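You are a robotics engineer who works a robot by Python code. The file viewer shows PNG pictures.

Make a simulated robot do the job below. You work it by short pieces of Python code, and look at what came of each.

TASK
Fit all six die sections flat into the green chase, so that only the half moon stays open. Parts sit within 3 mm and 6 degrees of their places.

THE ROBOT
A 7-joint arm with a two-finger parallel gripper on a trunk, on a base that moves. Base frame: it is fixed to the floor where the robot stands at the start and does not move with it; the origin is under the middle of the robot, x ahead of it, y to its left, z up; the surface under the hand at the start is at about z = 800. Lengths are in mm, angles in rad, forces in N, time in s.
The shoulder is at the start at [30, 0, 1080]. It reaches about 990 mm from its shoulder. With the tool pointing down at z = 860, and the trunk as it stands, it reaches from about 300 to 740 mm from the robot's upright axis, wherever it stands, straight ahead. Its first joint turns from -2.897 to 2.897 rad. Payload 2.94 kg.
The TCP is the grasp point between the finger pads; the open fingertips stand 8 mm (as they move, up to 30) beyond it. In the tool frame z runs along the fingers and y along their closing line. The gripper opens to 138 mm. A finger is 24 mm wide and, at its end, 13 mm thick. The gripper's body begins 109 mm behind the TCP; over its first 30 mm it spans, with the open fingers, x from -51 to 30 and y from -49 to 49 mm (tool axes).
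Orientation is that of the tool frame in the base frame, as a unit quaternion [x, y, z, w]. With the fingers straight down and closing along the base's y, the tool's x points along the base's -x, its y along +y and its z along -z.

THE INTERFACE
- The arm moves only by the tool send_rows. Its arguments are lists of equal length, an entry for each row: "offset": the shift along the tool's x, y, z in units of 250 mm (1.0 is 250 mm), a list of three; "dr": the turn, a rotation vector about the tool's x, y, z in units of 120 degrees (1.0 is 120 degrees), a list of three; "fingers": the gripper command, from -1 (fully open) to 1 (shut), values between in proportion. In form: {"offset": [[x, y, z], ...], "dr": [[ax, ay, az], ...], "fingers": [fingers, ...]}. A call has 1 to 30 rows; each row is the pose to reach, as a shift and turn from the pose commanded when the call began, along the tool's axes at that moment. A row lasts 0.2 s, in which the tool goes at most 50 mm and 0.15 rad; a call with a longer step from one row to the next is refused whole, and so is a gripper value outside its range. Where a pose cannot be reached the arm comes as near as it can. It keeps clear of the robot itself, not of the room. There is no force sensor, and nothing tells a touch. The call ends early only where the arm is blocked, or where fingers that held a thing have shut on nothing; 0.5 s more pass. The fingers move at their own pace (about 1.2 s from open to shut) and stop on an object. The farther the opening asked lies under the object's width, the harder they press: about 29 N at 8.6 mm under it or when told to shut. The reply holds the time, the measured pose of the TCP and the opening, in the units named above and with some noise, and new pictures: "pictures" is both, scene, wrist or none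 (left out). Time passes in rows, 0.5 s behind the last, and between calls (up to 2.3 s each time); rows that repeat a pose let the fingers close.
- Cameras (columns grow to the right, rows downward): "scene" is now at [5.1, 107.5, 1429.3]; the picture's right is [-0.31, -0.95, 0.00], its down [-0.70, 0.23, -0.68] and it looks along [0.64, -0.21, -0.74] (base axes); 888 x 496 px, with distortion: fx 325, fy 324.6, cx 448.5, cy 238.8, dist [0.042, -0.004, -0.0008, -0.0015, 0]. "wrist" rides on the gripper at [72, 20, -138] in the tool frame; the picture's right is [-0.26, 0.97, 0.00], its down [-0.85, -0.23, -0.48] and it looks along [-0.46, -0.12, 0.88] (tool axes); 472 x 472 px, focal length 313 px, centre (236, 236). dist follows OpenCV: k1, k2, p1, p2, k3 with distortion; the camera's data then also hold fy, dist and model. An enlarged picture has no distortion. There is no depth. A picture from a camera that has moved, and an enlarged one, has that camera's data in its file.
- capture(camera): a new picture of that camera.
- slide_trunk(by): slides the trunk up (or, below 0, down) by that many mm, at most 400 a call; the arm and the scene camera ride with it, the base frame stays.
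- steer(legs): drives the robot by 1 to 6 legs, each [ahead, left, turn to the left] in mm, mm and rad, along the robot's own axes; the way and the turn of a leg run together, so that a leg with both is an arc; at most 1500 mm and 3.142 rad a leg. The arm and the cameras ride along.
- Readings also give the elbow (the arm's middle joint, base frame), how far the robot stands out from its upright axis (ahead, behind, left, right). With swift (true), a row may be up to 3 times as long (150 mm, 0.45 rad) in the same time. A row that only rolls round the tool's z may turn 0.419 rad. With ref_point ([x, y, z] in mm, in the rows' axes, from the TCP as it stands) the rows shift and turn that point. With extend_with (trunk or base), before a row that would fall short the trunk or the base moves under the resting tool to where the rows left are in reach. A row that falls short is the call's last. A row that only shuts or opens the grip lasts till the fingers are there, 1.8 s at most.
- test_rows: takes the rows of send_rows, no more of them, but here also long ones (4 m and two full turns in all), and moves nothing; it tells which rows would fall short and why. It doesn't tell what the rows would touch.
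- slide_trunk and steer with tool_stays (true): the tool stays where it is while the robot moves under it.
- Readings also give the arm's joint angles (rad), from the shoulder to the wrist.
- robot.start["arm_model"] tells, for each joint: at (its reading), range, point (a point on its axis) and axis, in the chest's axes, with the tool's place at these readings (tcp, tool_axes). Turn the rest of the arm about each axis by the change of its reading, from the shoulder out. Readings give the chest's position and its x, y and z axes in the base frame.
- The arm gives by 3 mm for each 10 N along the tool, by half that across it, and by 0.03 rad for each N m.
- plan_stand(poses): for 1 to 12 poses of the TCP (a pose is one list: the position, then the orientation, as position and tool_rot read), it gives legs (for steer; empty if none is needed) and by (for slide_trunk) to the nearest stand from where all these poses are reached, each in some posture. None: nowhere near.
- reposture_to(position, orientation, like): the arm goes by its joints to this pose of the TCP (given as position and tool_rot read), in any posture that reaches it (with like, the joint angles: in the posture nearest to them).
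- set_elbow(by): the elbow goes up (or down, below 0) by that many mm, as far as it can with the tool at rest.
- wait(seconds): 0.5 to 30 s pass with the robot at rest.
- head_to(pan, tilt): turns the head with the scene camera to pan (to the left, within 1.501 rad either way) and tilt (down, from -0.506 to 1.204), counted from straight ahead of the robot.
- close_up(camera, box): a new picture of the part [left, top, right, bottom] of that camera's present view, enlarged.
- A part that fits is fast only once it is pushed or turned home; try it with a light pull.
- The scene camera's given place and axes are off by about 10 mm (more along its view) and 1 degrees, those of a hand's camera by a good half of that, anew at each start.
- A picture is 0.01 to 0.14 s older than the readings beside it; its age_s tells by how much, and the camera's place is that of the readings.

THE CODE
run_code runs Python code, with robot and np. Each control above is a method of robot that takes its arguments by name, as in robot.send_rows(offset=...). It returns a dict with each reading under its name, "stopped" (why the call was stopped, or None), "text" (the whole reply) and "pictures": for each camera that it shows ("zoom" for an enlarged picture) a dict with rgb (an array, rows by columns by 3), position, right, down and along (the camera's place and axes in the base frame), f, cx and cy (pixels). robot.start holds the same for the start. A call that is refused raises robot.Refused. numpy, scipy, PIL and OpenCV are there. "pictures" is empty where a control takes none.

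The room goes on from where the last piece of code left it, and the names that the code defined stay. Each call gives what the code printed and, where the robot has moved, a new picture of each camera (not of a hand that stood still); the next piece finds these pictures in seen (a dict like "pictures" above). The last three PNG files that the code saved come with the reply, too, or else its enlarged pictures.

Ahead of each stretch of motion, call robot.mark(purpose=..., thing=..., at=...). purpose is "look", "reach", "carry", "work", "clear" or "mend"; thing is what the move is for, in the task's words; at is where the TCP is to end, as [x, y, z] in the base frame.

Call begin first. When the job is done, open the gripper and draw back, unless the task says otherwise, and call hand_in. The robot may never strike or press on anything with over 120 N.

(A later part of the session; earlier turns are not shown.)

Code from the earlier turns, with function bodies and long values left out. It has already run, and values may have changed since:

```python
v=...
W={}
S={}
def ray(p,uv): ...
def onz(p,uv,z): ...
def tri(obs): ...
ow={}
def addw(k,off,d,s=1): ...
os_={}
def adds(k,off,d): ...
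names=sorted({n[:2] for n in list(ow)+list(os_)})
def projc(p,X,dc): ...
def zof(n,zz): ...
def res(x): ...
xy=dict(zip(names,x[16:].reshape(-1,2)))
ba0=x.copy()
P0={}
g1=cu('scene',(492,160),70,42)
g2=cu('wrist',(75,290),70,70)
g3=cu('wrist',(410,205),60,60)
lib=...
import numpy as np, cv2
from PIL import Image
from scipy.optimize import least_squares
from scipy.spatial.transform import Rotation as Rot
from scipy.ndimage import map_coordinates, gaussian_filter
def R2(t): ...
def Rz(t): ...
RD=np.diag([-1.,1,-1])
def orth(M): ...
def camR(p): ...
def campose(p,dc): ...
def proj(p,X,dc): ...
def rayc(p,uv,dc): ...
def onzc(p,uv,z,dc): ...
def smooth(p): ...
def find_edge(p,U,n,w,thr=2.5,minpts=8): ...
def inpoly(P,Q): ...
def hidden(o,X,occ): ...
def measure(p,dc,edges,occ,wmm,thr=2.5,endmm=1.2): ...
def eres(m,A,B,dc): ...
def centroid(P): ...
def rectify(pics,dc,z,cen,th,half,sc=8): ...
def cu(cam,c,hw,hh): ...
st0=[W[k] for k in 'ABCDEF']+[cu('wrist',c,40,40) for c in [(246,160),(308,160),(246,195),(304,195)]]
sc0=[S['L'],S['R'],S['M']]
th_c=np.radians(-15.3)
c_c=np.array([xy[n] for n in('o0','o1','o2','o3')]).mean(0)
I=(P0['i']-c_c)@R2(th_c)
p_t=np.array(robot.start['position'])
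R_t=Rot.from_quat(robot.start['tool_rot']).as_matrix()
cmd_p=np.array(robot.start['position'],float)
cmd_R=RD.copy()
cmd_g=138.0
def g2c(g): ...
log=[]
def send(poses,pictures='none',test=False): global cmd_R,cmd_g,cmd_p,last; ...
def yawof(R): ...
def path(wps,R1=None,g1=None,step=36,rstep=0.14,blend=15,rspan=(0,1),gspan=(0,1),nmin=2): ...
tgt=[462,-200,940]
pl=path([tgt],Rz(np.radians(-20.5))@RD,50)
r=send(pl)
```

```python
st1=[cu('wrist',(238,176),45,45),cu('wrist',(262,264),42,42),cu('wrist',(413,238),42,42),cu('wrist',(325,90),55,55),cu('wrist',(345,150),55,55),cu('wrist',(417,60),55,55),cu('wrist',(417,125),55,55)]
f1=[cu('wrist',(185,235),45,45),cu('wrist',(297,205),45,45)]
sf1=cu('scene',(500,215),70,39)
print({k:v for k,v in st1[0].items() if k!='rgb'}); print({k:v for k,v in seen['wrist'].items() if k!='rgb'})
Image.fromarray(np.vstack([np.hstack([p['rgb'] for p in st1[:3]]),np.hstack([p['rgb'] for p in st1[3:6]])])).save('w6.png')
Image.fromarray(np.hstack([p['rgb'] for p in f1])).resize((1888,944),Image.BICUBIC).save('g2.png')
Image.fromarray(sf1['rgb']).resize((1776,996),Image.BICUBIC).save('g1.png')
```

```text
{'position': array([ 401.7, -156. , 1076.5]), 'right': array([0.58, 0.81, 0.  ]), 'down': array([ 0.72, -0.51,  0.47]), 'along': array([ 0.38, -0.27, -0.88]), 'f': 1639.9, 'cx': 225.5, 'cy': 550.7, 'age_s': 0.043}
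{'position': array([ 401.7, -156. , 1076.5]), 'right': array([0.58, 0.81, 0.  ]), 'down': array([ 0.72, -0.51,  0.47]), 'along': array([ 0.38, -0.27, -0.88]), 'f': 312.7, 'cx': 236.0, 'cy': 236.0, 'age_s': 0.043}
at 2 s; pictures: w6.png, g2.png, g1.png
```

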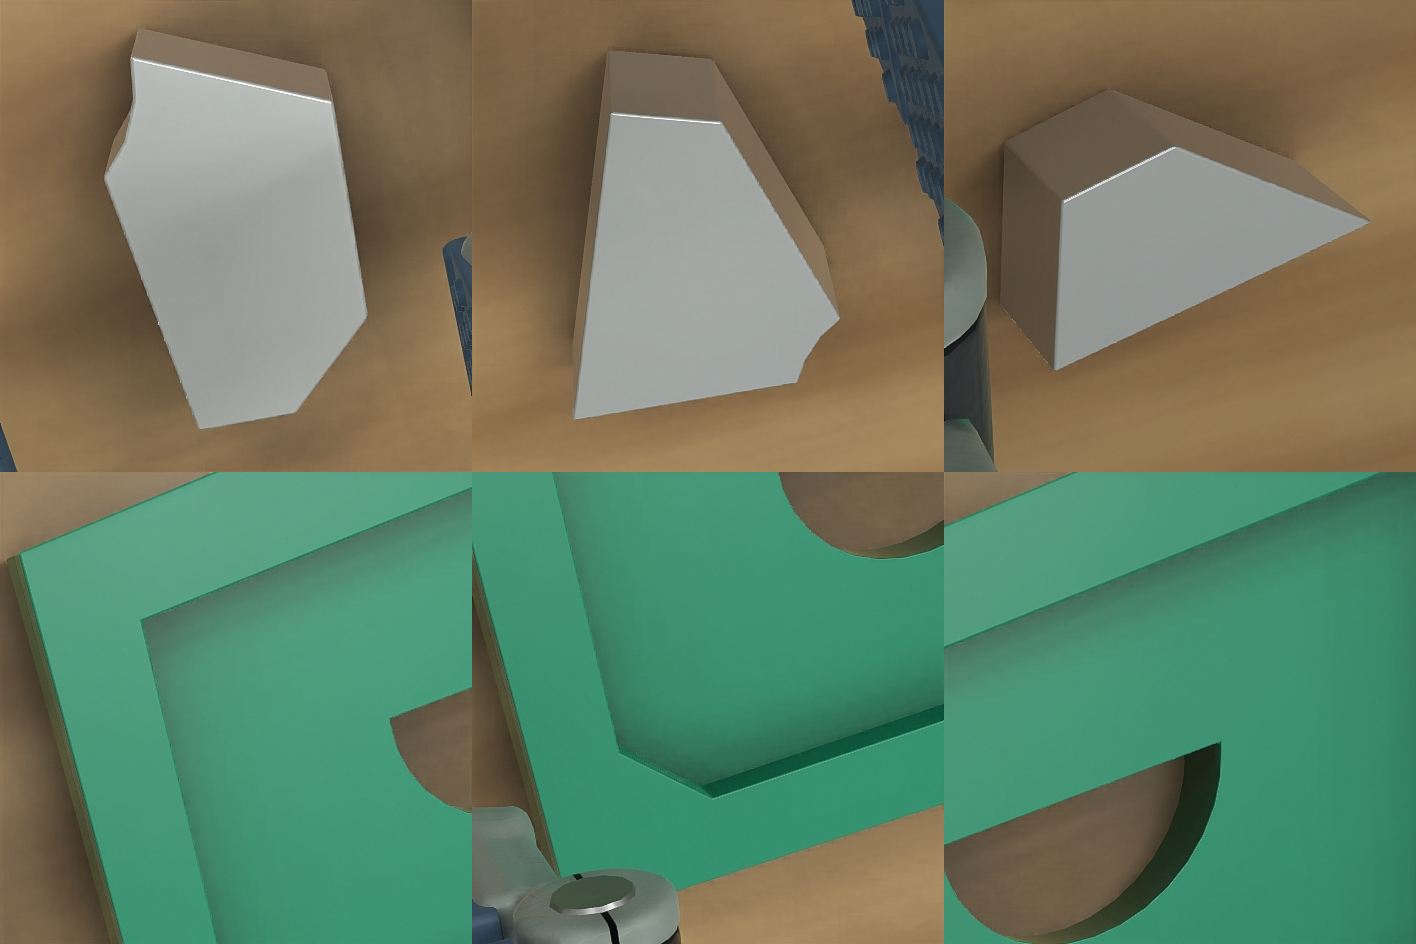

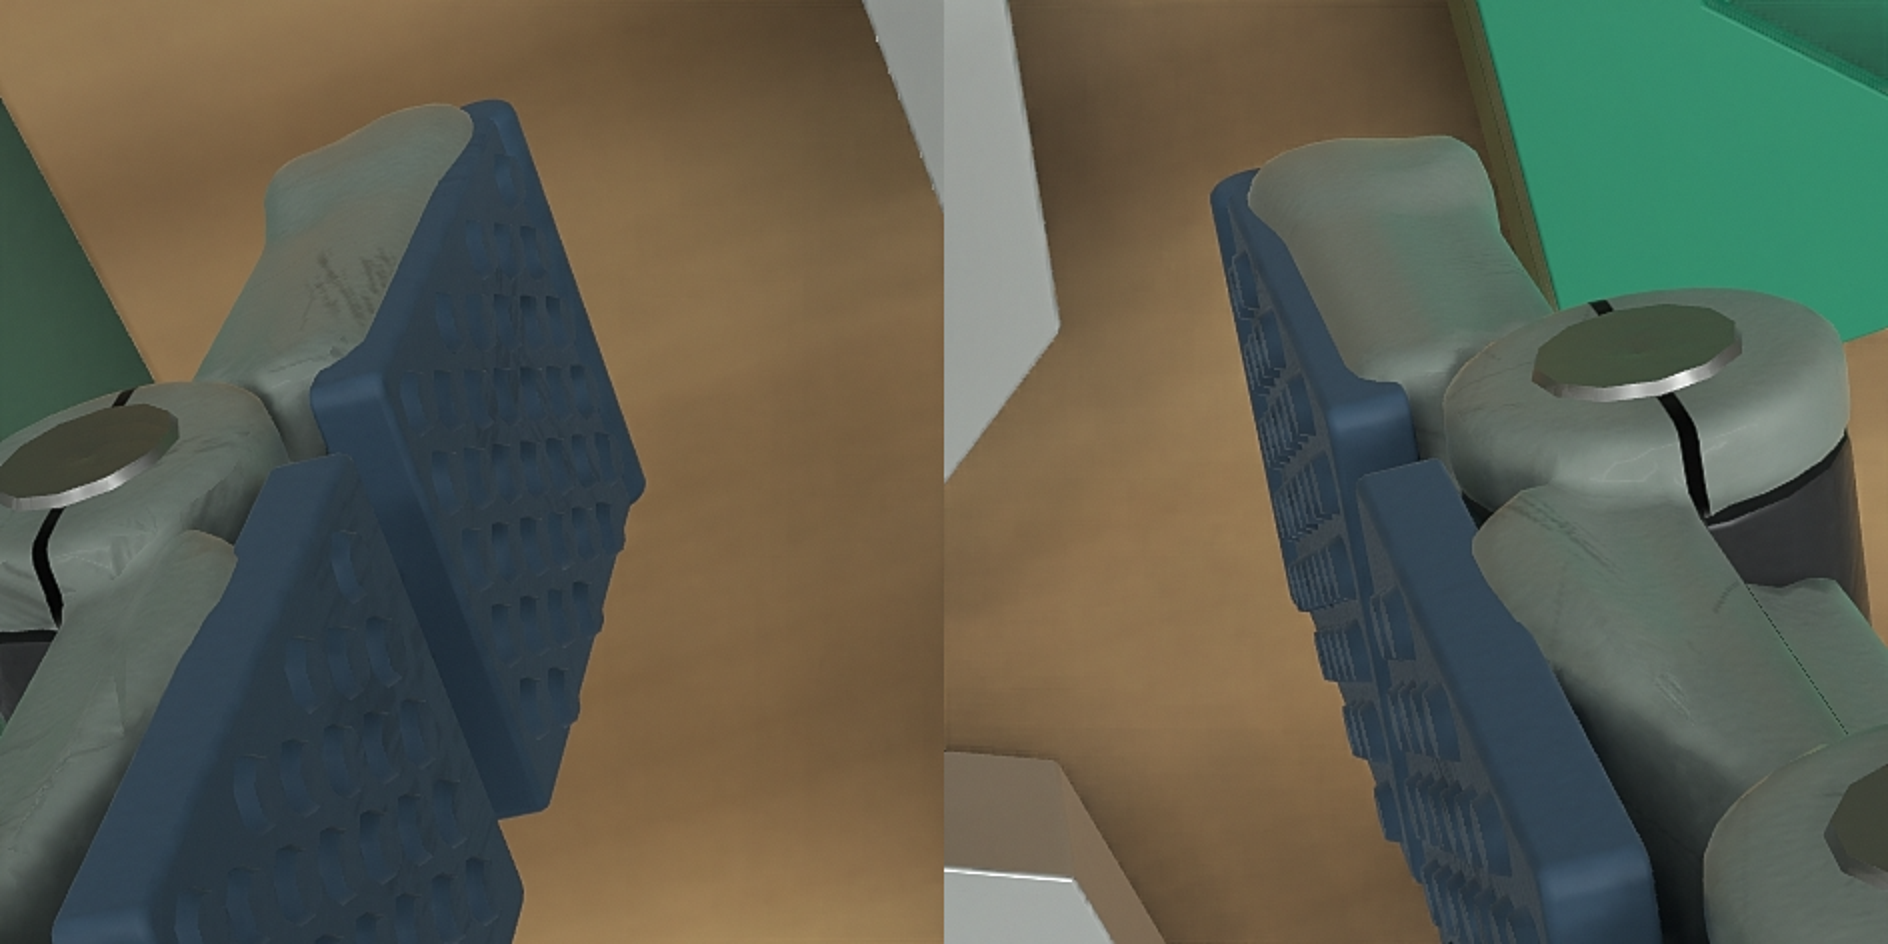

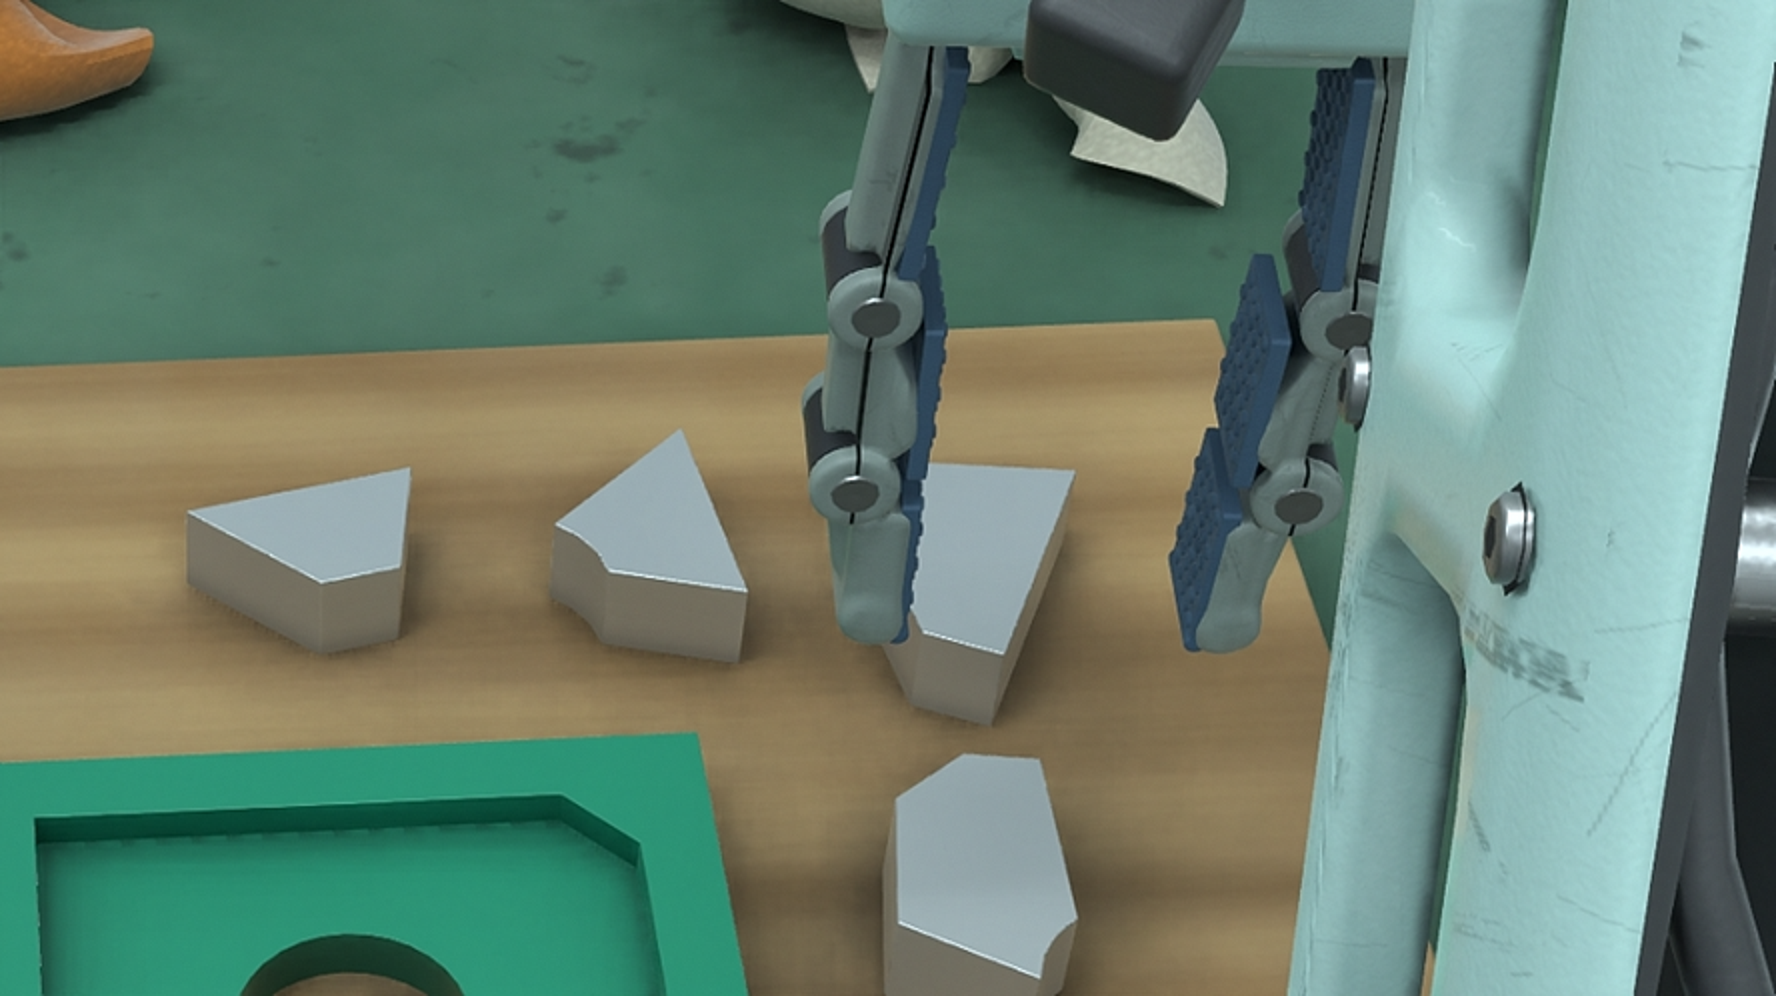

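```python
ow1={}
def add1(i,d):
    for n,uv in d.items(): ow1[n]=(st1[i],(uv[0]-472*(i%3),uv[1]-472*(i//3)))
add1(0,dict(a0=(131,58),a1=(332,101),a2=(368,316),a3=(297,412),a4=(200,430),a5=(104,177),a0b=(139,28),a1b=(327,69)))
add1(1,dict(b0=(611,113),b1=(722,122),b2=(840,318),b3=(797,382),b4=(573,420),b0b=(608,50),b1b=(713,58)))
add1(2,dict(d0=(1062,202),d1=(1176,146),d2=(1371,222),d3=(1055,371),d0b=(1005,143),d1b=(1111,89)))
add1(3,dict(o0=(20,553),i0=(141,620),h0=(389,718)))
add1(4,dict(i4=(619,752),i3=(713,797)))
add1(5,dict(h1=(1221,741)))
al=np.array([-0.4594,-0.1250,0.8794]);al/=np.linalg.norm(al);rt=np.cross(al,[0,0,1.]);rt/=np.linalg.norm(rt);rt*=np.sign(rt[1])
MR=np.array([rt,np.cross(al,rt),al]).T; Mt=np.array([72,19.6,-138.]); print(MR.T)
def toolpose(p):
    R=camR(p)@MR.T; return np.array(p['position'])-R@Mt,R
# finger features: (pic, uv, gap index, side, kind, xsign)
FO=[]
def af(p,off,gi,side,l):
    for uv,kind,xs in l: FO.append((p,((uv[0]-off)/2,uv[1]/2),gi,side,kind,xs))
af(g2,0,0,-1,[((632,117),0,1),((759,353),0,-1),((587,614),1,-1),((424,356),1,1),((203,410),2,1)])
af(g3,944,0,1,[((1186,198),0,1),((1201,540),0,-1),((1487,376),1,1),((1473,778),1,-1)])
af(f1[0],0,1,-1,[((492,124),0,1),((622,483),0,-1),((527,790),1,-1),((367,390),1,1),((87,452),2,1)])
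af(f1[1],944,1,1,[((1234,200),0,1),((1352,420),1,1),((1638,346),2,1)])
FS=[(g1,(355/2,777/2),0,1,st0[0]),(g1,(1413/2,562/2),0,-1,st0[0]),(sf1,(855/2,494/2),1,1,st1[0]),(sf1,(1298/2,507/2),1,-1,st1[0])]
gaps=[137.8,49.8]
def fpt(f,gi,side,kind,xs):
    zt=f[gi]
    if kind<2: return np.array([xs*f[2],side*(gaps[gi]/2+f[3]),zt-kind*f[4]])
    return np.array([f[5],side*(gaps[gi]/2+f[6]),zt-f[7]])
def res(x):
    r=[];f=x[16:24];xy=dict(zip(names,x[30:].reshape(-1,2)))
    for O,dc in((ow,x[:6]),(ow1,x[:6]+x[24:30]),(os_,x[6:12])):
        for n,(p,uv) in O.items(): r+=list(proj(p,np.r_[xy[n[:2]],zof(n,x[12:16])],dc)[0]-uv)
    for p,uv,gi,side,kind,xs in FO:
        t,R=toolpose(p); r+=list((proj(p,t+R@fpt(f,gi,side,kind,xs),x[:6])[0]-uv)/2)
    for p,uv,gi,side,pw in FS:
        t,R=toolpose(pw); r+=list((proj(p,t+R@fpt(f,gi,side,2,1),x[6:12])[0]-uv)/2)
    r+=list(x[:3]/4)+list(x[3:6]/0.007)+list(x[6:9]/np.array([7,7,14]))+list(x[9:12]/0.012)+list(x[24:27]/0.4)+list(x[27:30]/0.002)+[(f[0]-7)/0.6]
    return np.array(r)
s=least_squares(res,np.r_[ba0[:16],7,27,11,1.5,32,14,12,38,np.zeros(6),ba0[16:]],x_scale='jac')
x=s.x;ba1=x.copy();print(x[:3],np.degrees(x[3:6]),x[6:9],np.degrees(x[9:12]),'z',x[12:16],'f',x[16:24],'st',x[24:27],np.degrees(x[27:30]),np.std(s.fun))
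cov=np.linalg.inv(s.jac.T@s.jac);print(np.sqrt(np.diag(cov))[:32])
print(s.fun[-19-8-2*len(FO):-19])
xy=dict(zip(names,x[30:].reshape(-1,2)))
for k in 'abcdefio':
    P=np.array([xy[n] for n in names if n[0]==k]);P0[k]=P
    E=np.roll(P,-1,0)-P;L=np.linalg.norm(E,axis=1);a=np.degrees(np.arctan2(E[:,1],E[:,0]))
    print(k,'cen',P.mean(0),'len',L,'dir',a)
```

```text
[[-0.26  0.96  0.  ]
 [-0.85 -0.23 -0.48]
 [-0.46 -0.12  0.88]]
[-1.39  3.06  6.96] [ 0.33  0.22 -0.75] [  1.02   4.92 -18.06] [0.47 0.21 0.3 ] z [809.4  830.88 829.17 821.26] f [ 6.9  28.06 11.03  1.75 31.87 13.08 13.64 35.87] st [-0.28 -0.21 -0.31] [-0.01 -0.12  0.02] 0.8190832330268365
[0.23 0.39 0.69 0.   0.   0.   1.19 1.28 1.41 0.   0.   0.   1.2  1.16 1.16 1.21 0.59 0.65 0.07 0.15 0.25 0.25 0.2  0.53 0.31 0.33 0.36 0.   0.   0.   0.54
 0.46]
[-1.04 -0.52 -1.89 -1.01  0.72  1.67  0.87  0.33  0.02 -0.46  2.26 -1.73  1.81 -2.61 -2.95  2.2  -1.06  1.53 -2.44 -0.83 -3.05 -1.11  2.21  1.47  2.84  0.12
 -0.14 -0.05  3.56 -2.09 -2.48  1.09  0.31  0.16  0.58  0.   -0.47 -0.16 -0.47 -0.05 -0.68 -0.42]
a cen [ 468.76 -203.05] len [29.74 33.46 19.33 15.61 43.11 17.92] dir [  43.25  -23.89  -68.59 -113.38  163.95  130.71]
b cen [ 553.14 -234.96] len [17.5  43.11 14.74 39.02 60.8 ] dir [  50.16   -5.31  -59.89 -112.79  139.76]
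c cen [ 577.33 -175.24] len [29.5  17.89 42.23 51.96] dir [ 60.01  17.8  -62.04 173.06]
d cen [ 597.81 -110.12] len [17.78 35.83 50.47 31.25] dir [ 87.61  34.06 -92.07 156.21]
e cen [634.85  51.76] len [15.14 36.99 14.14 42.16 49.22] dir [  51.54   -2.4   -18.97 -120.3   141.42]
f cen [525.86  47.51] len [31.34 50.92 17.16 39.28 25.08] dir [ 107.79   39.71  -50.68 -122.6  -140.35]
i cen [487.33 -85.16] len [120.57  80.26 106.33  20.    66.35] dir [  75.11  -14.75 -104.85 -149.26  165.23]
o cen [484.61 -74.84] len [151.68 111.76 151.96 111.33] dir [  75.21  -14.64 -104.95  165.22]
at 2 s; pictures: none, as the robot has not moved
```

```python
lib2=r'''
def chase_V(v):
    a,b,c,A,B,hx,hr=v['cd']; z0,h,zc,zf=v['z']
    I=[(-a,-b),(-a,b),(a,b),(a,-b+c),(a-c,-b)]; O=[(-A,-B),(-A,B),(A,B),(A,-B)]
    return np.array([(*p,zc) for p in I]+[(*p,zf) for p in I]+[(*p,zc) for p in O]+[(*p,0) for p in O]+[(hx,-hr,zf),(hx,hr,zf)])
def local_V(v,k):
    if k=='ch': return chase_V(v)
    P=v['sh'+k].reshape(-1,2); n=len(P); return np.r_[np.c_[P,np.full(n,v['z'][1])],np.c_[P,np.zeros(n)]]
def pose_of(v,pk):
    q=v[pk]
    if len(q)==3: return Rz(q[2]),np.array([q[0],q[1],v['z'][0]+(v['z'][3] if pk.startswith('in') else 0)])
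    return Rot.from_rotvec([q[3],q[4],0]).as_matrix()@Rz(q[5]),q[:3]
def world_V(v,k,pk): R,t=pose_of(v,pk); return local_V(v,k)@R.T+t
def dc_of(v,s): d=v[ST[s]['cam']].copy(); d[:6]+=v['st'+s]; return d
ARC=dict(a=5,b=2,c=1,e=2)
def edge_list(v,k,pk,o):
    V=world_V(v,k,pk); up=pose_of(v,pk)[0][:,2]; E=[]
    def facing(i,j): n=np.cross(up,V[j]-V[i]); d=o-(V[i]+V[j])/2; return n@d/np.linalg.norm(n)/np.linalg.norm(d)
    if k=='ch':
        for i in range(5):
            j=(i+1)%5; f=-facing(i,j)
            if f<-0.01 or f>0.13: E.append((i,j))
            if f>0.13: E.append((5+i,5+j))
        for i in range(4):
            j=(i+1)%4; f=facing(10+i,10+j)
            if f<-0.01 or f>0.1: E.append((10+i,10+j))
        E.append((18,19))
    else:
        n=len(V)//2; F=[facing(i,(i+1)%n) for i in range(n)]
        for i in range(n):
            j=(i+1)%n
            if ARC.get(k)!=i:
                E.append((i,j))
                if F[i]>0.1: E.append((n+i,n+j))
    return {e:(V[e[0]],V[e[1]]) for e in E}
def occluders(v,poses,tool=None):
    occ=[]
    for k,pk in poses.items():
        R,t=pose_of(v,pk)
        if k=='ch':
            V=chase_V(v)[:,:2]
            for q in([0,1,11,10],[1,2,12,11],[2,3,13,12],[3,4,13],[4,0,10,13]): occ.append((V[q],v['z'][3],v['z'][2],R,t))
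            occ.append((V[10:14],0,v['z'][3]-0.5,R,t))
        else: occ.append((v['sh'+k].reshape(-1,2),0,v['z'][1],R,t))
    if tool is not None:
        t,R,g=tool; zt=tipz(g)
        for sg in(-1,1):
            for hx,y0,y1,za,zb in((12.8,0.2,15.5,zt-28,zt+1),(14.5,0.2,23,zt-85,zt-27)):
                occ.append((np.array([(-hx,sg*(g/2+y0)),(hx,sg*(g/2+y0)),(hx,sg*(g/2+y1)),(-hx,sg*(g/2+y1))]),za,zb,R,t))
    return occ
def tipz(g): return float(np.interp(g,[0,20,30,40,49.8,60,70,80,100,138],TIP))
def remeasure(s,wmm,only=None):
    T=ST[s]; dc=dc_of(v,s); o,_=campose(T['pics'][0],dc); occ=occluders(v,T['poses'],T['tool'])
    for k,pk in T['poses'].items():
        if only and k not in only: continue
        E=edge_list(v,k,pk,o); ms=[]
        if wmm>1.2: E={e:x for e,x in E.items() if (k=='ch' and not 5<=e[0]<10) or (k!='ch' and e[0]<len(v['sh'+k])//2)}
        for p in T['pics']: ms+=measure(p,dc,E,occ,wmm)
        GR.pop((s,k),None)
        if not ms: continue
        uv=np.concatenate([(m['uv']-[m['p']['cx'],m['p']['cy']])/m['p']['f'] for m in ms]); ij=np.repeat([m['key'] for m in ms],2,0)
        D=np.linalg.norm(world_V(v,k,pk).mean(0)-o); n=len(local_V(v,k))//2
        sg=np.repeat([np.hypot(0.04,0.35*D/m['p']['f'])*(1+6/m['n'])*(2 if (k!='ch' and m['key'][0]>=n) else 1) for m in ms],2)
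        GR[(s,k)]=dict(uv=uv,ij=ij,sg=sg,ms=ms)
def gres(v,s,k):
    G=GR[(s,k)];T=ST[s];dc=dc_of(v,s);o,R=campose(T['pics'][0],dc);V=world_V(v,k,T['poses'][k])
    d=np.c_[G['uv']/(1+dc[6]),np.ones(len(G['uv']))]@R.T;A,B=V[G['ij'][:,0]],V[G['ij'][:,1]]
    nn=np.cross(d,B-A);nn/=np.linalg.norm(nn,axis=1)[:,None]
    return ((A-o)*nn).sum(1)/G['sg']
def factors():
    F=[]
    for (s,k) in GR:
        F.append((lambda v,s=s,k=k:gres(v,s,k),[ST[s]['cam'],'st'+s,'z',ST[s]['poses'][k],'cd' if k=='ch' else 'sh'+k],True))
    for b,(m,sg) in PR.items(): F.append((lambda v,b=b,m=m,sg=sg:(v[b]-m)/sg,[b],False))
    return F+list(XF.values())
def solve(free=None,it=4):
    free=list(v) if free is None else [b for b in free if b in v]; ix={};n=0
    for b in free: ix[b]=np.arange(n,n+len(v[b])); n+=len(v[b])
    F=[f for f in factors() if any(b in ix for b in f[1])]
    for t in range(it):
        Hs=np.eye(n)*1e-4;g=np.zeros(n)
        for fn,bl,rob in F:
            r=fn(v);J=[];I=[]
            for b in bl:
                if b not in ix: continue
                for i in range(len(v[b])):
                    o=v[b][i];v[b][i]=o+1e-5;J.append((fn(v)-r)/1e-5);v[b][i]=o;I.append(ix[b][i])
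            J=np.array(J).T;w=1/(1+(r/max(2,2*np.median(abs(r))))**2) if rob else np.ones(len(r))
            Hs[np.ix_(I,I)]+=J.T@(J*w[:,None]);g[I]+=J.T@(r*w)
        d=np.linalg.solve(Hs,-g)
        for b in free: v[b]=v[b]+d[ix[b]]
    sd=np.sqrt(np.diag(np.linalg.inv(Hs)));return {b:sd[ix[b]] for b in free}
def add_station(s,cam,pics,poses,tool):
    ST[s]=dict(cam=cam,pics=pics,poses=dict(poses),tool=tool);v['st'+s]=np.zeros(6);PR['st'+s]=(np.zeros(6),np.r_[[0.3]*3,[0.0015]*3])
def report(ss=None):
    for s in ST:
        if ss and s not in ss: continue
        print(s,' '.join('%s:%d/%.2f/%.2f'%(k,len(G['sg'])//2,np.median(abs(gres(v,s,k)*G['sg'])),abs(gres(v,s,k)*G['sg']).max()) for (s_,k),G in GR.items() if s_==s))
def overlay(s,p,sc=2):
    T=ST[s];dc=dc_of(v,s);im=cv2.resize(p['rgb'],None,fx=sc,fy=sc,interpolation=cv2.INTER_CUBIC);o,_=campose(p,dc)
    for k,pk in T['poses'].items():
        for e,(A,B) in edge_list(v,k,pk,o).items():
            for u in proj(p,A+np.linspace(0,1,int(np.linalg.norm(B-A))+2)[:,None]*(B-A),dc)*sc:
                if 0<u[0]<im.shape[1] and 0<u[1]<im.shape[0]: cv2.circle(im,(int(u[0]),int(u[1])),1,(255,0,0),-1)
        for m in GR.get((s,k),{'ms':[]})['ms']:
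            if m['p'] is p:
                for u in m['uv']*sc: cv2.circle(im,(int(u[0]),int(u[1])),5,(255,255,0),1)
    return im
def grid(ims,nc,fn):
    ims=list(ims)+[np.zeros_like(ims[0])]*(-len(ims)%nc)
    Image.fromarray(np.vstack([np.hstack(ims[i:i+nc]) for i in range(0,len(ims),nc)])).save(fn)
'''
open('lib2.py','w').write(lib2); exec(lib2)
TIP=[29.3,30,30,29.7,29.1,28.1,26.8,25.2,21,8]
v={};ST={};GR={};PR={};XF={}
v['w']=np.r_[ba1[:6],0];v['s']=np.r_[ba1[6:12],0];v['f']=ba1[16:24].copy()
PR['w']=(np.zeros(7),np.array([4,4,7,.008,.008,.008,.01]));PR['s']=(np.zeros(7),np.array([7,7,14,.012,.012,.012,.01]))
v['z']=np.array([ba1[12],*(ba1[13:16]-ba1[12])]);v['cd']=np.array([40.1,60.3,14.1,55.8,75.9,-10.8,23.]);PR['cd']=(v['cd'].copy(),np.ones(7)*2)
v['pch']=np.r_[P0['o'].mean(0),np.radians(-14.8)];cur={'ch':'pch'}
for k in 'abcdef':
    c=centroid(P0[k]);v['sh'+k]=(P0[k]-c).ravel();v['p0'+k]=np.r_[c,0];cur[k]='p0'+k;PR['sh'+k]=(v['sh'+k].copy(),np.full(2*len(P0[k]),0.4))
def fing(v):
    r=[]
    for p,uv,gi,side,kind,xs in FO:
        t,R=toolpose(p); r+=list((proj(p,t+R@fpt(v['f'],gi,side,kind,xs),v['w'])[0]-uv)/4)
    for p,uv,gi,side,pw in FS:
        t,R=toolpose(pw); r+=list((proj(p,t+R@fpt(v['f'],gi,side,2,1),v['s'])[0]-uv)/2)
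    return np.r_[r,(v['f'][0]-7)/0.6]
XF['fing']=(fing,['w','s','f'],False)
T0=(*toolpose(st0[0]),137.8);T1=(*toolpose(st1[0]),49.8)
add_station('w0','w',st0,cur,T0);add_station('s0','s',sc0,cur,T0);add_station('w1','w',st1,cur,T1);v['stw1']=ba1[24:30].copy()
import time;t=time.time()
for wmm in(1.0,0.6):
    for s_ in ST: remeasure(s_,wmm)
    sd=solve()
print(time.time()-t);report()
np.set_printoptions(precision=3)
for b in v:
    if not b.startswith('sh'): print(b,v[b],'+-',sd[b])
print(fing(v)*4)
grid([overlay('w1',st1[0]),overlay('w1',st1[4])],2,'ov.png')
```

```text
5.181778430938721
w0 ch:27/0.02/0.12 a:7/0.03/0.13 b:8/0.02/0.07 c:5/0.01/0.04 d:9/0.03/0.14 e:6/0.03/0.07 f:5/0.02/0.05
s0 ch:32/0.05/0.21 a:12/0.06/0.19 b:11/0.05/0.15 c:9/0.08/0.17 d:16/0.09/0.22 e:8/0.04/0.12 f:13/0.04/0.10
w1 ch:15/0.02/0.16 a:6/0.04/0.10 b:6/0.02/0.07 d:7/0.02/0.10
w [-1.102  2.365  7.283  0.001  0.002 -0.013  0.003] +- [0.295 0.447 1.036 0.002 0.002 0.002 0.003]
s [  1.429   5.807 -13.216   0.01    0.004   0.005  -0.   ] +- [1.235 0.938 4.041 0.001 0.002 0.002 0.005]
f [ 6.966 27.631 11.002  1.551 31.574 13.071 13.421 35.502] +- [0.596 0.762 0.143 0.279 0.478 0.459 0.309 0.96 ]
z [809.951  21.337  19.555  11.829] +- [1.21  0.102 0.15  0.143]
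cd [ 40.217  60.175  14.273  55.777  75.69  -11.007  23.   ] +- [0.088 0.145 0.089 0.122 0.178 0.044 2.   ]
pch [485.771 -75.802  -0.258] +- [0.633 0.462 0.002]
p0a [ 468.658 -202.701   -0.001] +- [0.612 0.457 0.007]
p0b [ 553.774 -238.452    0.001] +- [0.685 0.575 0.007]
p0c [ 579.611 -178.306   -0.001] +- [0.712 0.59  0.01 ]
p0d [ 600.921 -110.629   -0.   ] +- [0.748 0.608 0.009]
p0e [635.23   46.627  -0.001] +- [0.907 0.843 0.008]
p0f [524.997  46.749  -0.   ] +- [0.796 0.704 0.007]
stw0 [ 0.148  0.026  0.273  0.    -0.    -0.001] +- [0.258 0.265 0.282 0.001 0.001 0.001]
sts0 [-0.003  0.017  0.008  0.     0.    -0.   ] +- [0.289 0.29  0.299 0.001 0.001 0.001]
stw1 [-0.192  0.042 -0.256 -0.001 -0.     0.   ] +- [0.262 0.264 0.282 0.001 0.001 0.001]
[-2.634 -1.487 -3.987 -2.622  1.914  2.355  1.991  0.204  0.639 -1.772  6.008 -4.467  5.021 -5.929 -5.999  4.369 -2.276  2.841 -4.859 -2.009 -5.554 -2.168
  4.907  3.706  5.632  0.989 -0.842  0.413  7.001 -4.527 -6.023  3.294  0.033  0.994  0.106 -1.163  0.73  -1.332 -0.096  2.026 -0.718  0.795 -0.226]
at 2 s; pictures: ov.png
```

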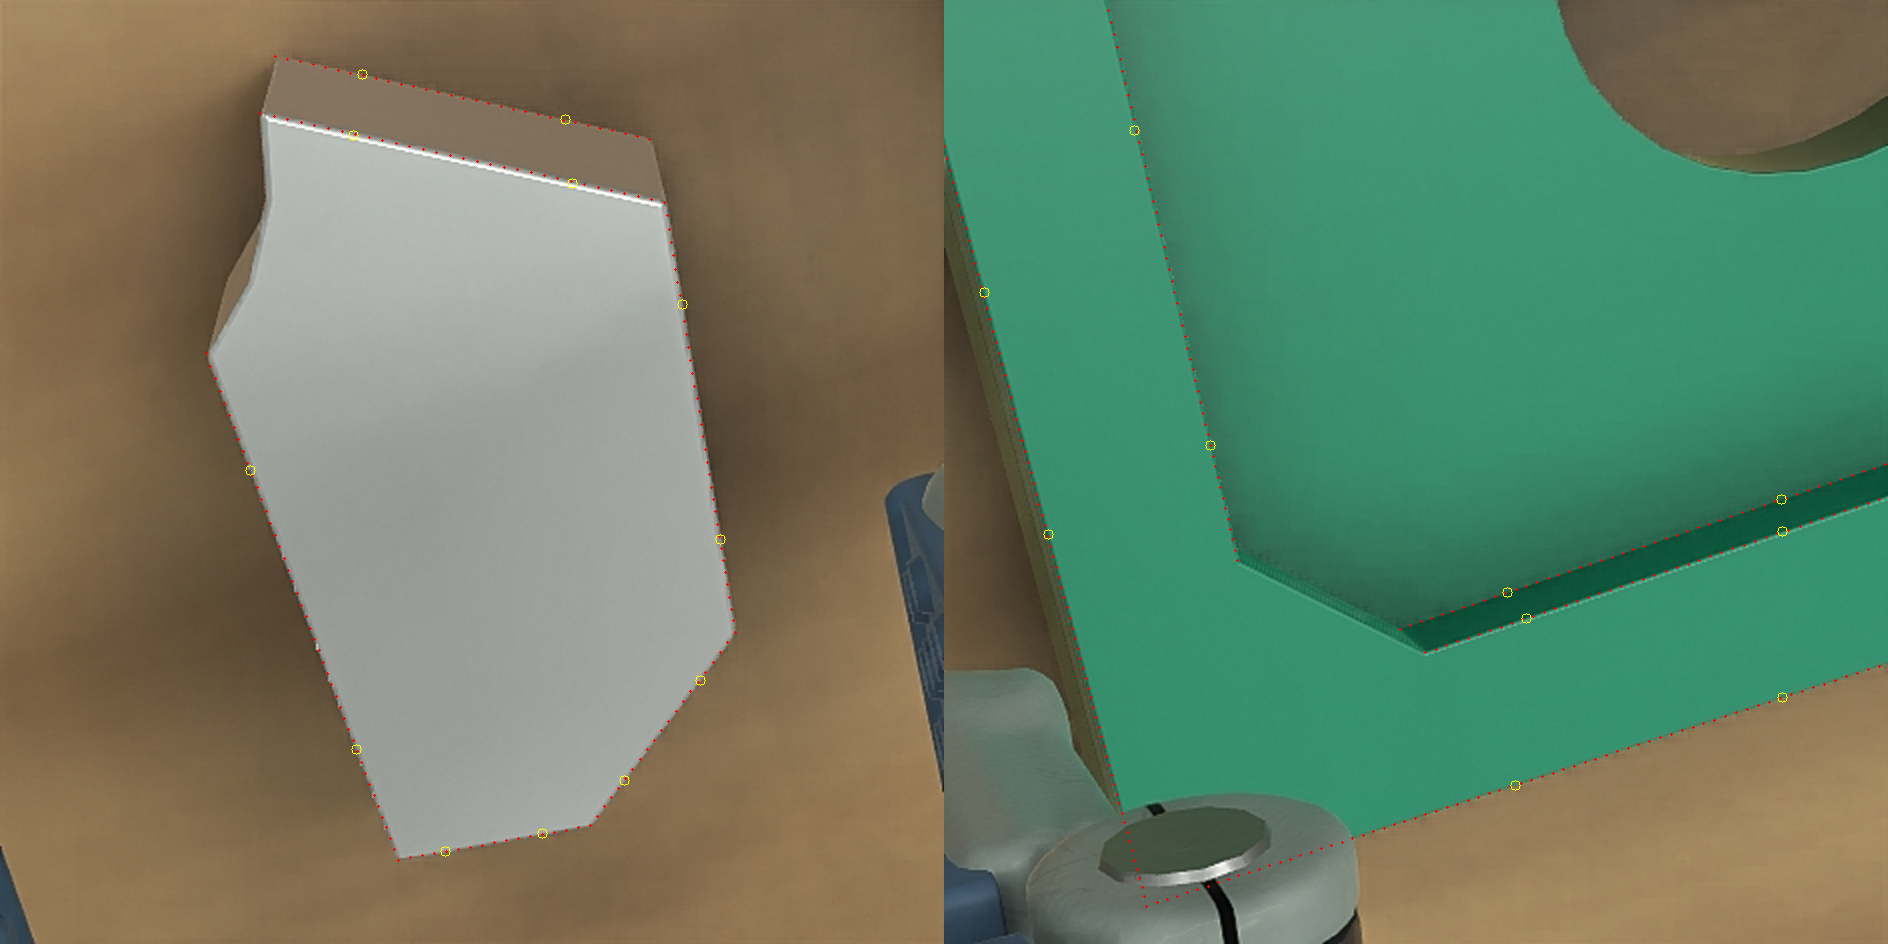

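```python
def SH(k): return v['sh'+k].reshape(-1,2)
def place(k,q): return SH(k)@R2(q[2]).T+q[:2]
def ldist(P,i,Q):
    a,b=P[i],P[(i+1)%len(P)];t=(b-a)/np.linalg.norm(b-a);return (Q-a)@np.array([-t[1],t[0]])   # outward for clockwise polygons
WALL=[('a',1,2),('a',2,3),('a',3,4),('e',4,4),('e',0,0),('d',2,0),('f',1,0),('f',2,1),('b',4,1),('b',0,2),('c',3,2)]
PAIR=[('a',4,'e',3),('e',1,'d',1),('d',3,'f',0),('f',3,'b',3),('b',1,'c',2),('c',0,'a',0)]
def ends(P,i): return P[[i,(i+1)%len(P)]]
def allgaps(L):
    I=chase_V(v)[:5,:2];P={k:place(k,L[k]) for k in L};G={}
    for k,i,w in WALL:
        if k in L: G[k+'-w%d'%w]=-ldist(I,w,ends(P[k],i))
    for k,i,m,j in PAIR:
        if k in L and m in L: G[k+'-'+m]=ldist(P[k],i,ends(P[m],j))
    return G
L0=dict(a=[23,-30,-81],e=[-10,-42,23.6],c=[27,13,82],b=[8,42,-154.5],f=[-25,28,35.4],d=[-27,-16,167])
L0={k:np.array([q[0],q[1],np.radians(q[2])]) for k,q in L0.items()}
def layout():
    ks=list(L0)
    def r(x):
        G=allgaps(dict(zip(ks,x[2:].reshape(-1,3))));return np.concatenate([g-(x[0] if 'w' in n else x[1]) for n,g in G.items()])
    s=least_squares(r,np.r_[.8,.8,np.concatenate([L0[k] for k in ks])]);print('wall gap, seam',s.x[:2],'max res',abs(s.fun).max())
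    return dict(zip(ks,s.x[2:].reshape(-1,3)))
LAY=layout()
for k in LAY: print(k,LAY[k][:2],np.degrees(LAY[k][2]),place(k,LAY[k]).round(1).tolist())
print({n:g.round(2).tolist() for n,g in allgaps(LAY).items()})
def full(k,P):
    if k not in ARC: return P
    i=ARC[k];a,b=ends(P,i);c=np.linalg.norm(b-a);t=(b-a)/c;n=np.array([-t[1],t[0]]);Rr=23.;o=(a+b)/2+n*np.sqrt(Rr**2-c*c/4);h=np.arcsin(c/2/Rr)
    return np.r_[P[:i+1],[o+Rr*(-n*np.cos(u)+t*np.sin(u)) for u in(-h/3,h/3)],P[i+1:]]
def cut(P,c,ang,hw=12):
    """extent of polygon along the closing line within the pads' width"""
    Q=(P-c)@R2(ang); D=np.concatenate([a+np.linspace(0,1,400)[:,None]*(b-a) for a,b in zip(Q,np.roll(Q,-1,0))]); D=D[abs(D[:,1])<=hw]
    return D[D[:,0].argmin()],D[D[:,0].argmax()]
GP={}
def setgrasp(k,c,deg):
    P=full(k,place(k,LAY[k]));c=np.array(c,float);a=np.radians(deg);lo,hi=cut(P,c,a);c=c+R2(a)[:,0]*(lo[0]+hi[0])/2
    GP[k]=dict(c=(c-LAY[k][:2])@R2(LAY[k][2]),a=a-LAY[k][2],w=hi[0]-lo[0]);print(k,'centre',c,'width',round(hi[0]-lo[0],1),'contacts',lo[1].round(1),hi[1].round(1),'com',((centroid(P)-c)@R2(a)).round(1))
setgrasp('a',(23,-33),3.9);setgrasp('e',(-17.5,-42),90+6);setgrasp('c',(22,15),0);setgrasp('b',(10,37),8.5);setgrasp('f',(-25,4),0);setgrasp('d',(-25,-4.5),0)
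def fingers2d(k,q,op=6):
    g=GP[k];c=q[:2]+R2(q[2])@g['c'];R=R2(q[2]+g['a']);w=g['w']/2
    return [np.array([(s*w,-12),(s*w,12),(s*(w+13+op),12),(s*(w+13+op),-12)])@R.T+c for s in(-1,1)]
COL=dict(a=(220,0,0),b=(0,140,0),c=(0,0,220),d=(200,120,0),e=(160,0,160),f=(0,150,170))
def draw(items,cen,sc,size=(800,1000)):
    im=np.full((*size,3),255,np.uint8)
    for P,col,th,lab in items:
        U=np.c_[size[1]/2-(P[:,1]-cen[1])*sc,size[0]/2-(P[:,0]-cen[0])*sc]
        cv2.polylines(im,[(U*16).astype(np.int32)],True,col,th,cv2.LINE_AA,4)
        if lab: cv2.putText(im,lab,tuple(int(t) for t in U.mean(0)),0,0.8,col,2)
    return im
u=np.linspace(-np.pi/2,np.pi/2,30);moon=np.c_[v['cd'][5]+23*np.cos(u),23*np.sin(u)]
it=[(chase_V(v)[:5,:2],(0,0,0),1,''),(chase_V(v)[10:14,:2],(0,0,0),1,''),(moon,(150,150,150),1,'')]
it2=[(world_V(v,'ch','pch')[10:14,:2],(0,0,0),1,'')]
for k in LAY:
    it+=[(full(k,place(k,LAY[k])),COL[k],2,k)]+[(F,COL[k],1,'') for F in fingers2d(k,LAY[k],2)]
    it2+=[(full(k,place(k,v['p0'+k])),COL[k],2,k)]+[(F,COL[k],1,'') for F in fingers2d(k,v['p0'+k])]
Image.fromarray(np.vstack([draw(it,(0,0),6),draw(it2,(545,-90),2.5)])).save('plan.png')
```

```text
wall gap, seam [0.674 0.793] max res 0.062110090636151694
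a [ 22.191 -30.872] -66.29619884036508 [[12.2, -0.6], [39.5, -12.3], [39.5, -45.7], [25.8, -59.4], [10.3, -59.4], [4.5, -16.8]]
e [-12.853 -43.429] 38.39251832668239 [[-39.6, -59.5], [-39.6, -44.1], [-9.8, -22.3], [3.8, -17.7], [9.5, -59.5]]
c [26.413 13.198] 96.87994618197342 [[39.5, -11.5], [12.2, 0.3], [4.7, 16.8], [39.5, 41.1]]
b [ 8.835 42.91 ] -139.79846689342898 [[39.6, 59.5], [39.5, 42.1], [4.2, 17.4], [-9.7, 22.3], [-21.4, 59.5]]
f [-26.005  28.371] 50.28911558542253 [[-10.3, -3.4], [-39.5, 8.3], [-39.5, 59.5], [-22.2, 59.5], [-10.4, 21.8]]
d [-27.239 -15.776] 182.11709753363644 [[-10.3, -4.2], [-10.3, -21.8], [-39.5, -43.1], [-39.6, 7.4]]
{'a-w2': [0.68, 0.69], 'a-w3': [0.61, 0.62], 'a-w4': [0.73, 0.73], 'e-w4': [0.64, 0.7], 'e-w0': [0.64, 0.66], 'd-w0': [0.69, 0.66], 'f-w0': [0.68, 0.67], 'f-w1': [0.66, 0.69], 'b-w1': [0.7, 0.67], 'b-w2': [0.65, 0.69], 'c-w2': [0.7, 0.68], 'a-e': [0.77, 0.76], 'e-d': [0.75, 0.84], 'd-f': [0.76, 0.82], 'f-b': [0.77, 0.82], 'b-c': [0.79, 0.82], 'c-a': [0.81, 0.8]}
a centre [ 23.202 -32.986] width 34.4 contacts 11.9 12.0 com [-0.7  1.9]
e centre [-17.497 -42.025] width 37.7 contacts -12.0 -12.0 com [-2.  -4.4]
c centre [22.125 15.   ] width 34.8 contacts 1.8 -12.0 com [ 4.6 -1.7]
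b centre [13.122 37.467] width 57.0 contacts 11.9 12.0 com [-3.4  6.1]
f centre [-24.929   4.   ] width 29.2 contacts 12.0 -7.4 com [-1.1 24.4]
d centre [-24.923  -4.5  ] width 29.3 contacts 11.9 0.3 com [ -2.4 -11.3]
at 2 s; pictures: plan.png
```

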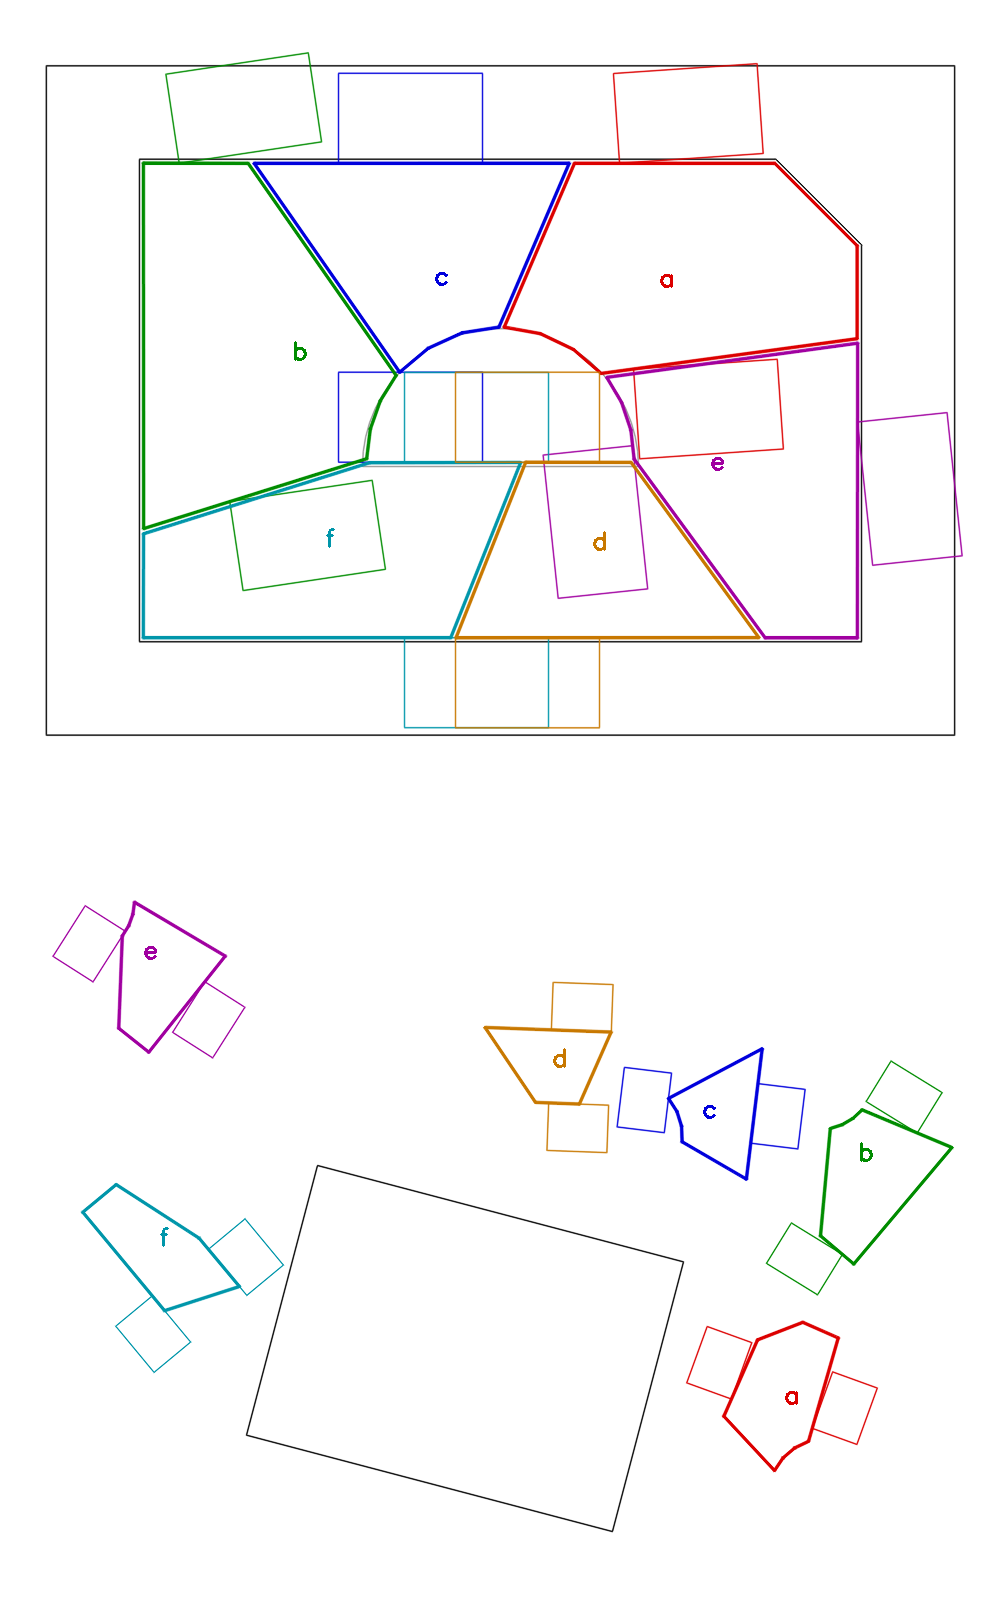

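```python
TIP=[29.3,29.9,29.8,29.4,28.8,27.8,26.5,24.9,20.8,8]
def actual(s):
    """tool pose at station s, in the fitted frame"""
    p=ST[s]['pics'][0];o,R=campose(p,v['st'+s]);R=R@MR.T;return o-R@Mt,R
def wrap(a): return (a+np.pi)%(2*np.pi)-np.pi
def grasp_pose(k,near,depth=10.5):
    q=v[cur[k]];g=GP[k];c=q[:2]+R2(q[2])@g['c'];psi=q[2]+g['a']-np.pi/2
    psi=near+wrap(2*(psi-near))/2
    return np.r_[c,v['z'][0]+v['z'][1]+0.3-depth+tipz(g['w'])],Rz(psi)@RD
def to_cmd(s,p,R):
    pa,Ra=actual(s);return cmd_p+(p-pa),R@Ra.T@cmd_R
for s_ in('w0','w1'):
    p,R=actual(s_);print(p,toolpose(ST[s_]['pics'][0])[0],np.degrees(Rot.from_matrix(R@RD.T).as_rotvec()))
p,R=grasp_pose('a',0);print(p,np.degrees(yawof(R)))
pc,Rc=to_cmd('w1',p,R);print(pc)
robot.mark(purpose='reach',thing='die section (with the chamfered corner)',at=p.round(1).tolist())
r=send(path([pc+[0,0,35],pc],Rc,46,rspan=(0,.6),gspan=(0,.3),step=30))
```

```text
[ 419.038 -106.027 1076.166] [ 418.905 -106.141 1076.423] [-0.082  0.028  0.054]
[ 461.84  -199.061  938.439] [ 461.875 -198.821  938.089] [  0.174   0.18  -20.373]
[ 471.    -202.629  850.714] -19.887962322085784
[ 471.16  -203.568  852.275]
rows 4 stopped None t 2.9 pos [470.0, -202.2, 852.4] err [-1.16   1.368  0.125] rot err deg [-0.158  0.095 -0.021] gap 46.2 q [0.414, 0.579, -0.019, 1.836, 0.007, 0.724, -0.087]
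at 3 s; pictures: scene, wrist
```

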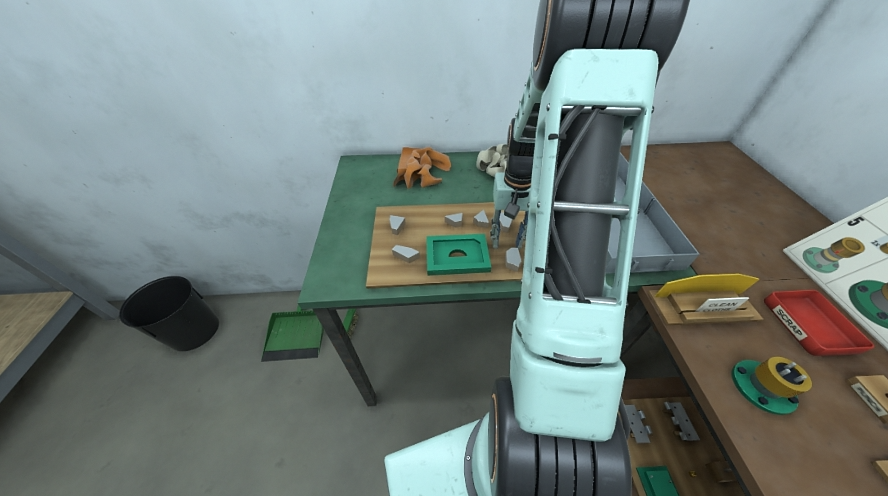

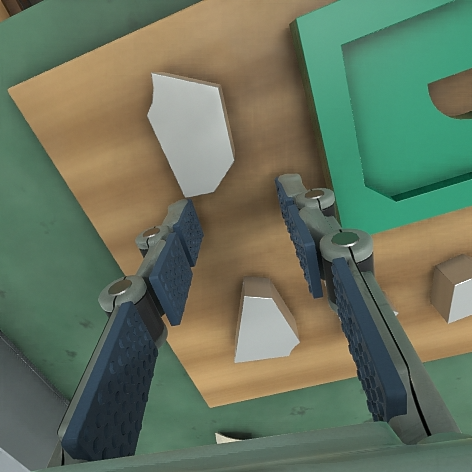

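```python
st2=[cu('wrist',(192,135),70,70),cu('wrist',(266,320),50,50),cu('wrist',(345,65),62,62),cu('wrist',(385,170),62,62),cu('wrist',(420,60),52,52),cu('wrist',(432,290),40,40)]
sc2=[cu('scene',(420,238),64,36),cu('scene',(482,242),64,36)]
Image.fromarray(sc2[1]['rgb']).resize((1776,996),Image.BICUBIC).save('g1.png')
T2=(*toolpose(st2[0]),46.2);c2={k:p for k,p in cur.items() if k!='a'}
add_station('w2','w',st2,c2,T2);add_station('s2','s',sc2,c2,T2)
for wmm in(2,0.6):
    for s_ in('w2','s2'): remeasure(s_,wmm)
    sd=solve()
report()
for b in('w','z','cd','stw0','stw1','stw2','sts2'): print(b,v[b],'+-',sd[b])
grid([overlay('w2',st2[0]),overlay('w2',st2[1])],2,'ov.png')
print(last['text'])
```

```text
w0 ch:27/0.02/0.10 a:7/0.03/0.15 b:8/0.03/0.07 c:5/0.01/0.03 d:9/0.04/0.14 e:6/0.04/0.06 f:5/0.03/0.07
s0 ch:32/0.05/0.22 a:12/0.06/0.18 b:11/0.07/0.14 c:9/0.07/0.18 d:16/0.09/0.22 e:8/0.04/0.14 f:13/0.03/0.09
w1 ch:15/0.02/0.19 a:6/0.04/0.12 b:6/0.04/0.09 d:7/0.03/0.06
w2 ch:11/0.04/0.24 b:6/0.03/0.08 d:6/0.03/0.06
s2 ch:21/0.04/0.16 b:3/0.10/0.18 c:7/0.05/0.18 d:12/0.08/0.24 e:6/0.05/0.08 f:7/0.03/0.08
w [-1.28   2.545  7.603  0.002  0.003 -0.013  0.001] +- [0.251 0.407 1.017 0.001 0.001 0.002 0.002]
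z [810.094  21.362  19.578  11.857] +- [1.098 0.078 0.126 0.121]
cd [ 40.203  60.182  14.276  55.739  75.691 -11.004  23.   ] +- [0.078 0.129 0.079 0.109 0.159 0.038 2.   ]
stw0 [ 0.26  -0.02   0.346  0.    -0.    -0.001] +- [0.248 0.257 0.277 0.001 0.001 0.001]
stw1 [-0.106 -0.153 -0.398 -0.001 -0.     0.   ] +- [0.214 0.233 0.196 0.001 0.001 0.001]
stw2 [-0.202  0.262  0.101 -0.     0.001 -0.   ] +- [0.224 0.244 0.247 0.001 0.001 0.001]
sts2 [-0.021 -0.014 -0.049  0.     0.    -0.   ] +- [0.279 0.271 0.249 0.001 0.001 0.001]
clock: 2.9
position: [470.0, -202.2, 852.4]
tool_rot: [0.174, 0.985, -0.003, 0.001]
finger_gap: 46.2
joint angles: [0.414, 0.579, -0.019, 1.836, 0.007, 0.724, -0.087]
elbow: [236.8, -90.4, 1363.6]
joints allow a turn about the tool's z of: [3.84, -3.665]
trunk travel left (down, up): [-300.0, 154.0]
robot x, y, heading: [4.3, -1.0, 0.001]
stands out: [523.0, 283.0, 283.0, 283.0]
chest position: [0.2, -0.4, 1079.3]
chest axes: [[1.0, 0.0, 0.0], [0.0, 1.0, 0.0001], [0.0, -0.0001, 1.0]]
head pan, tilt: [-0.312, 0.827]
at 3 s; pictures: g1.png, ov.png
```

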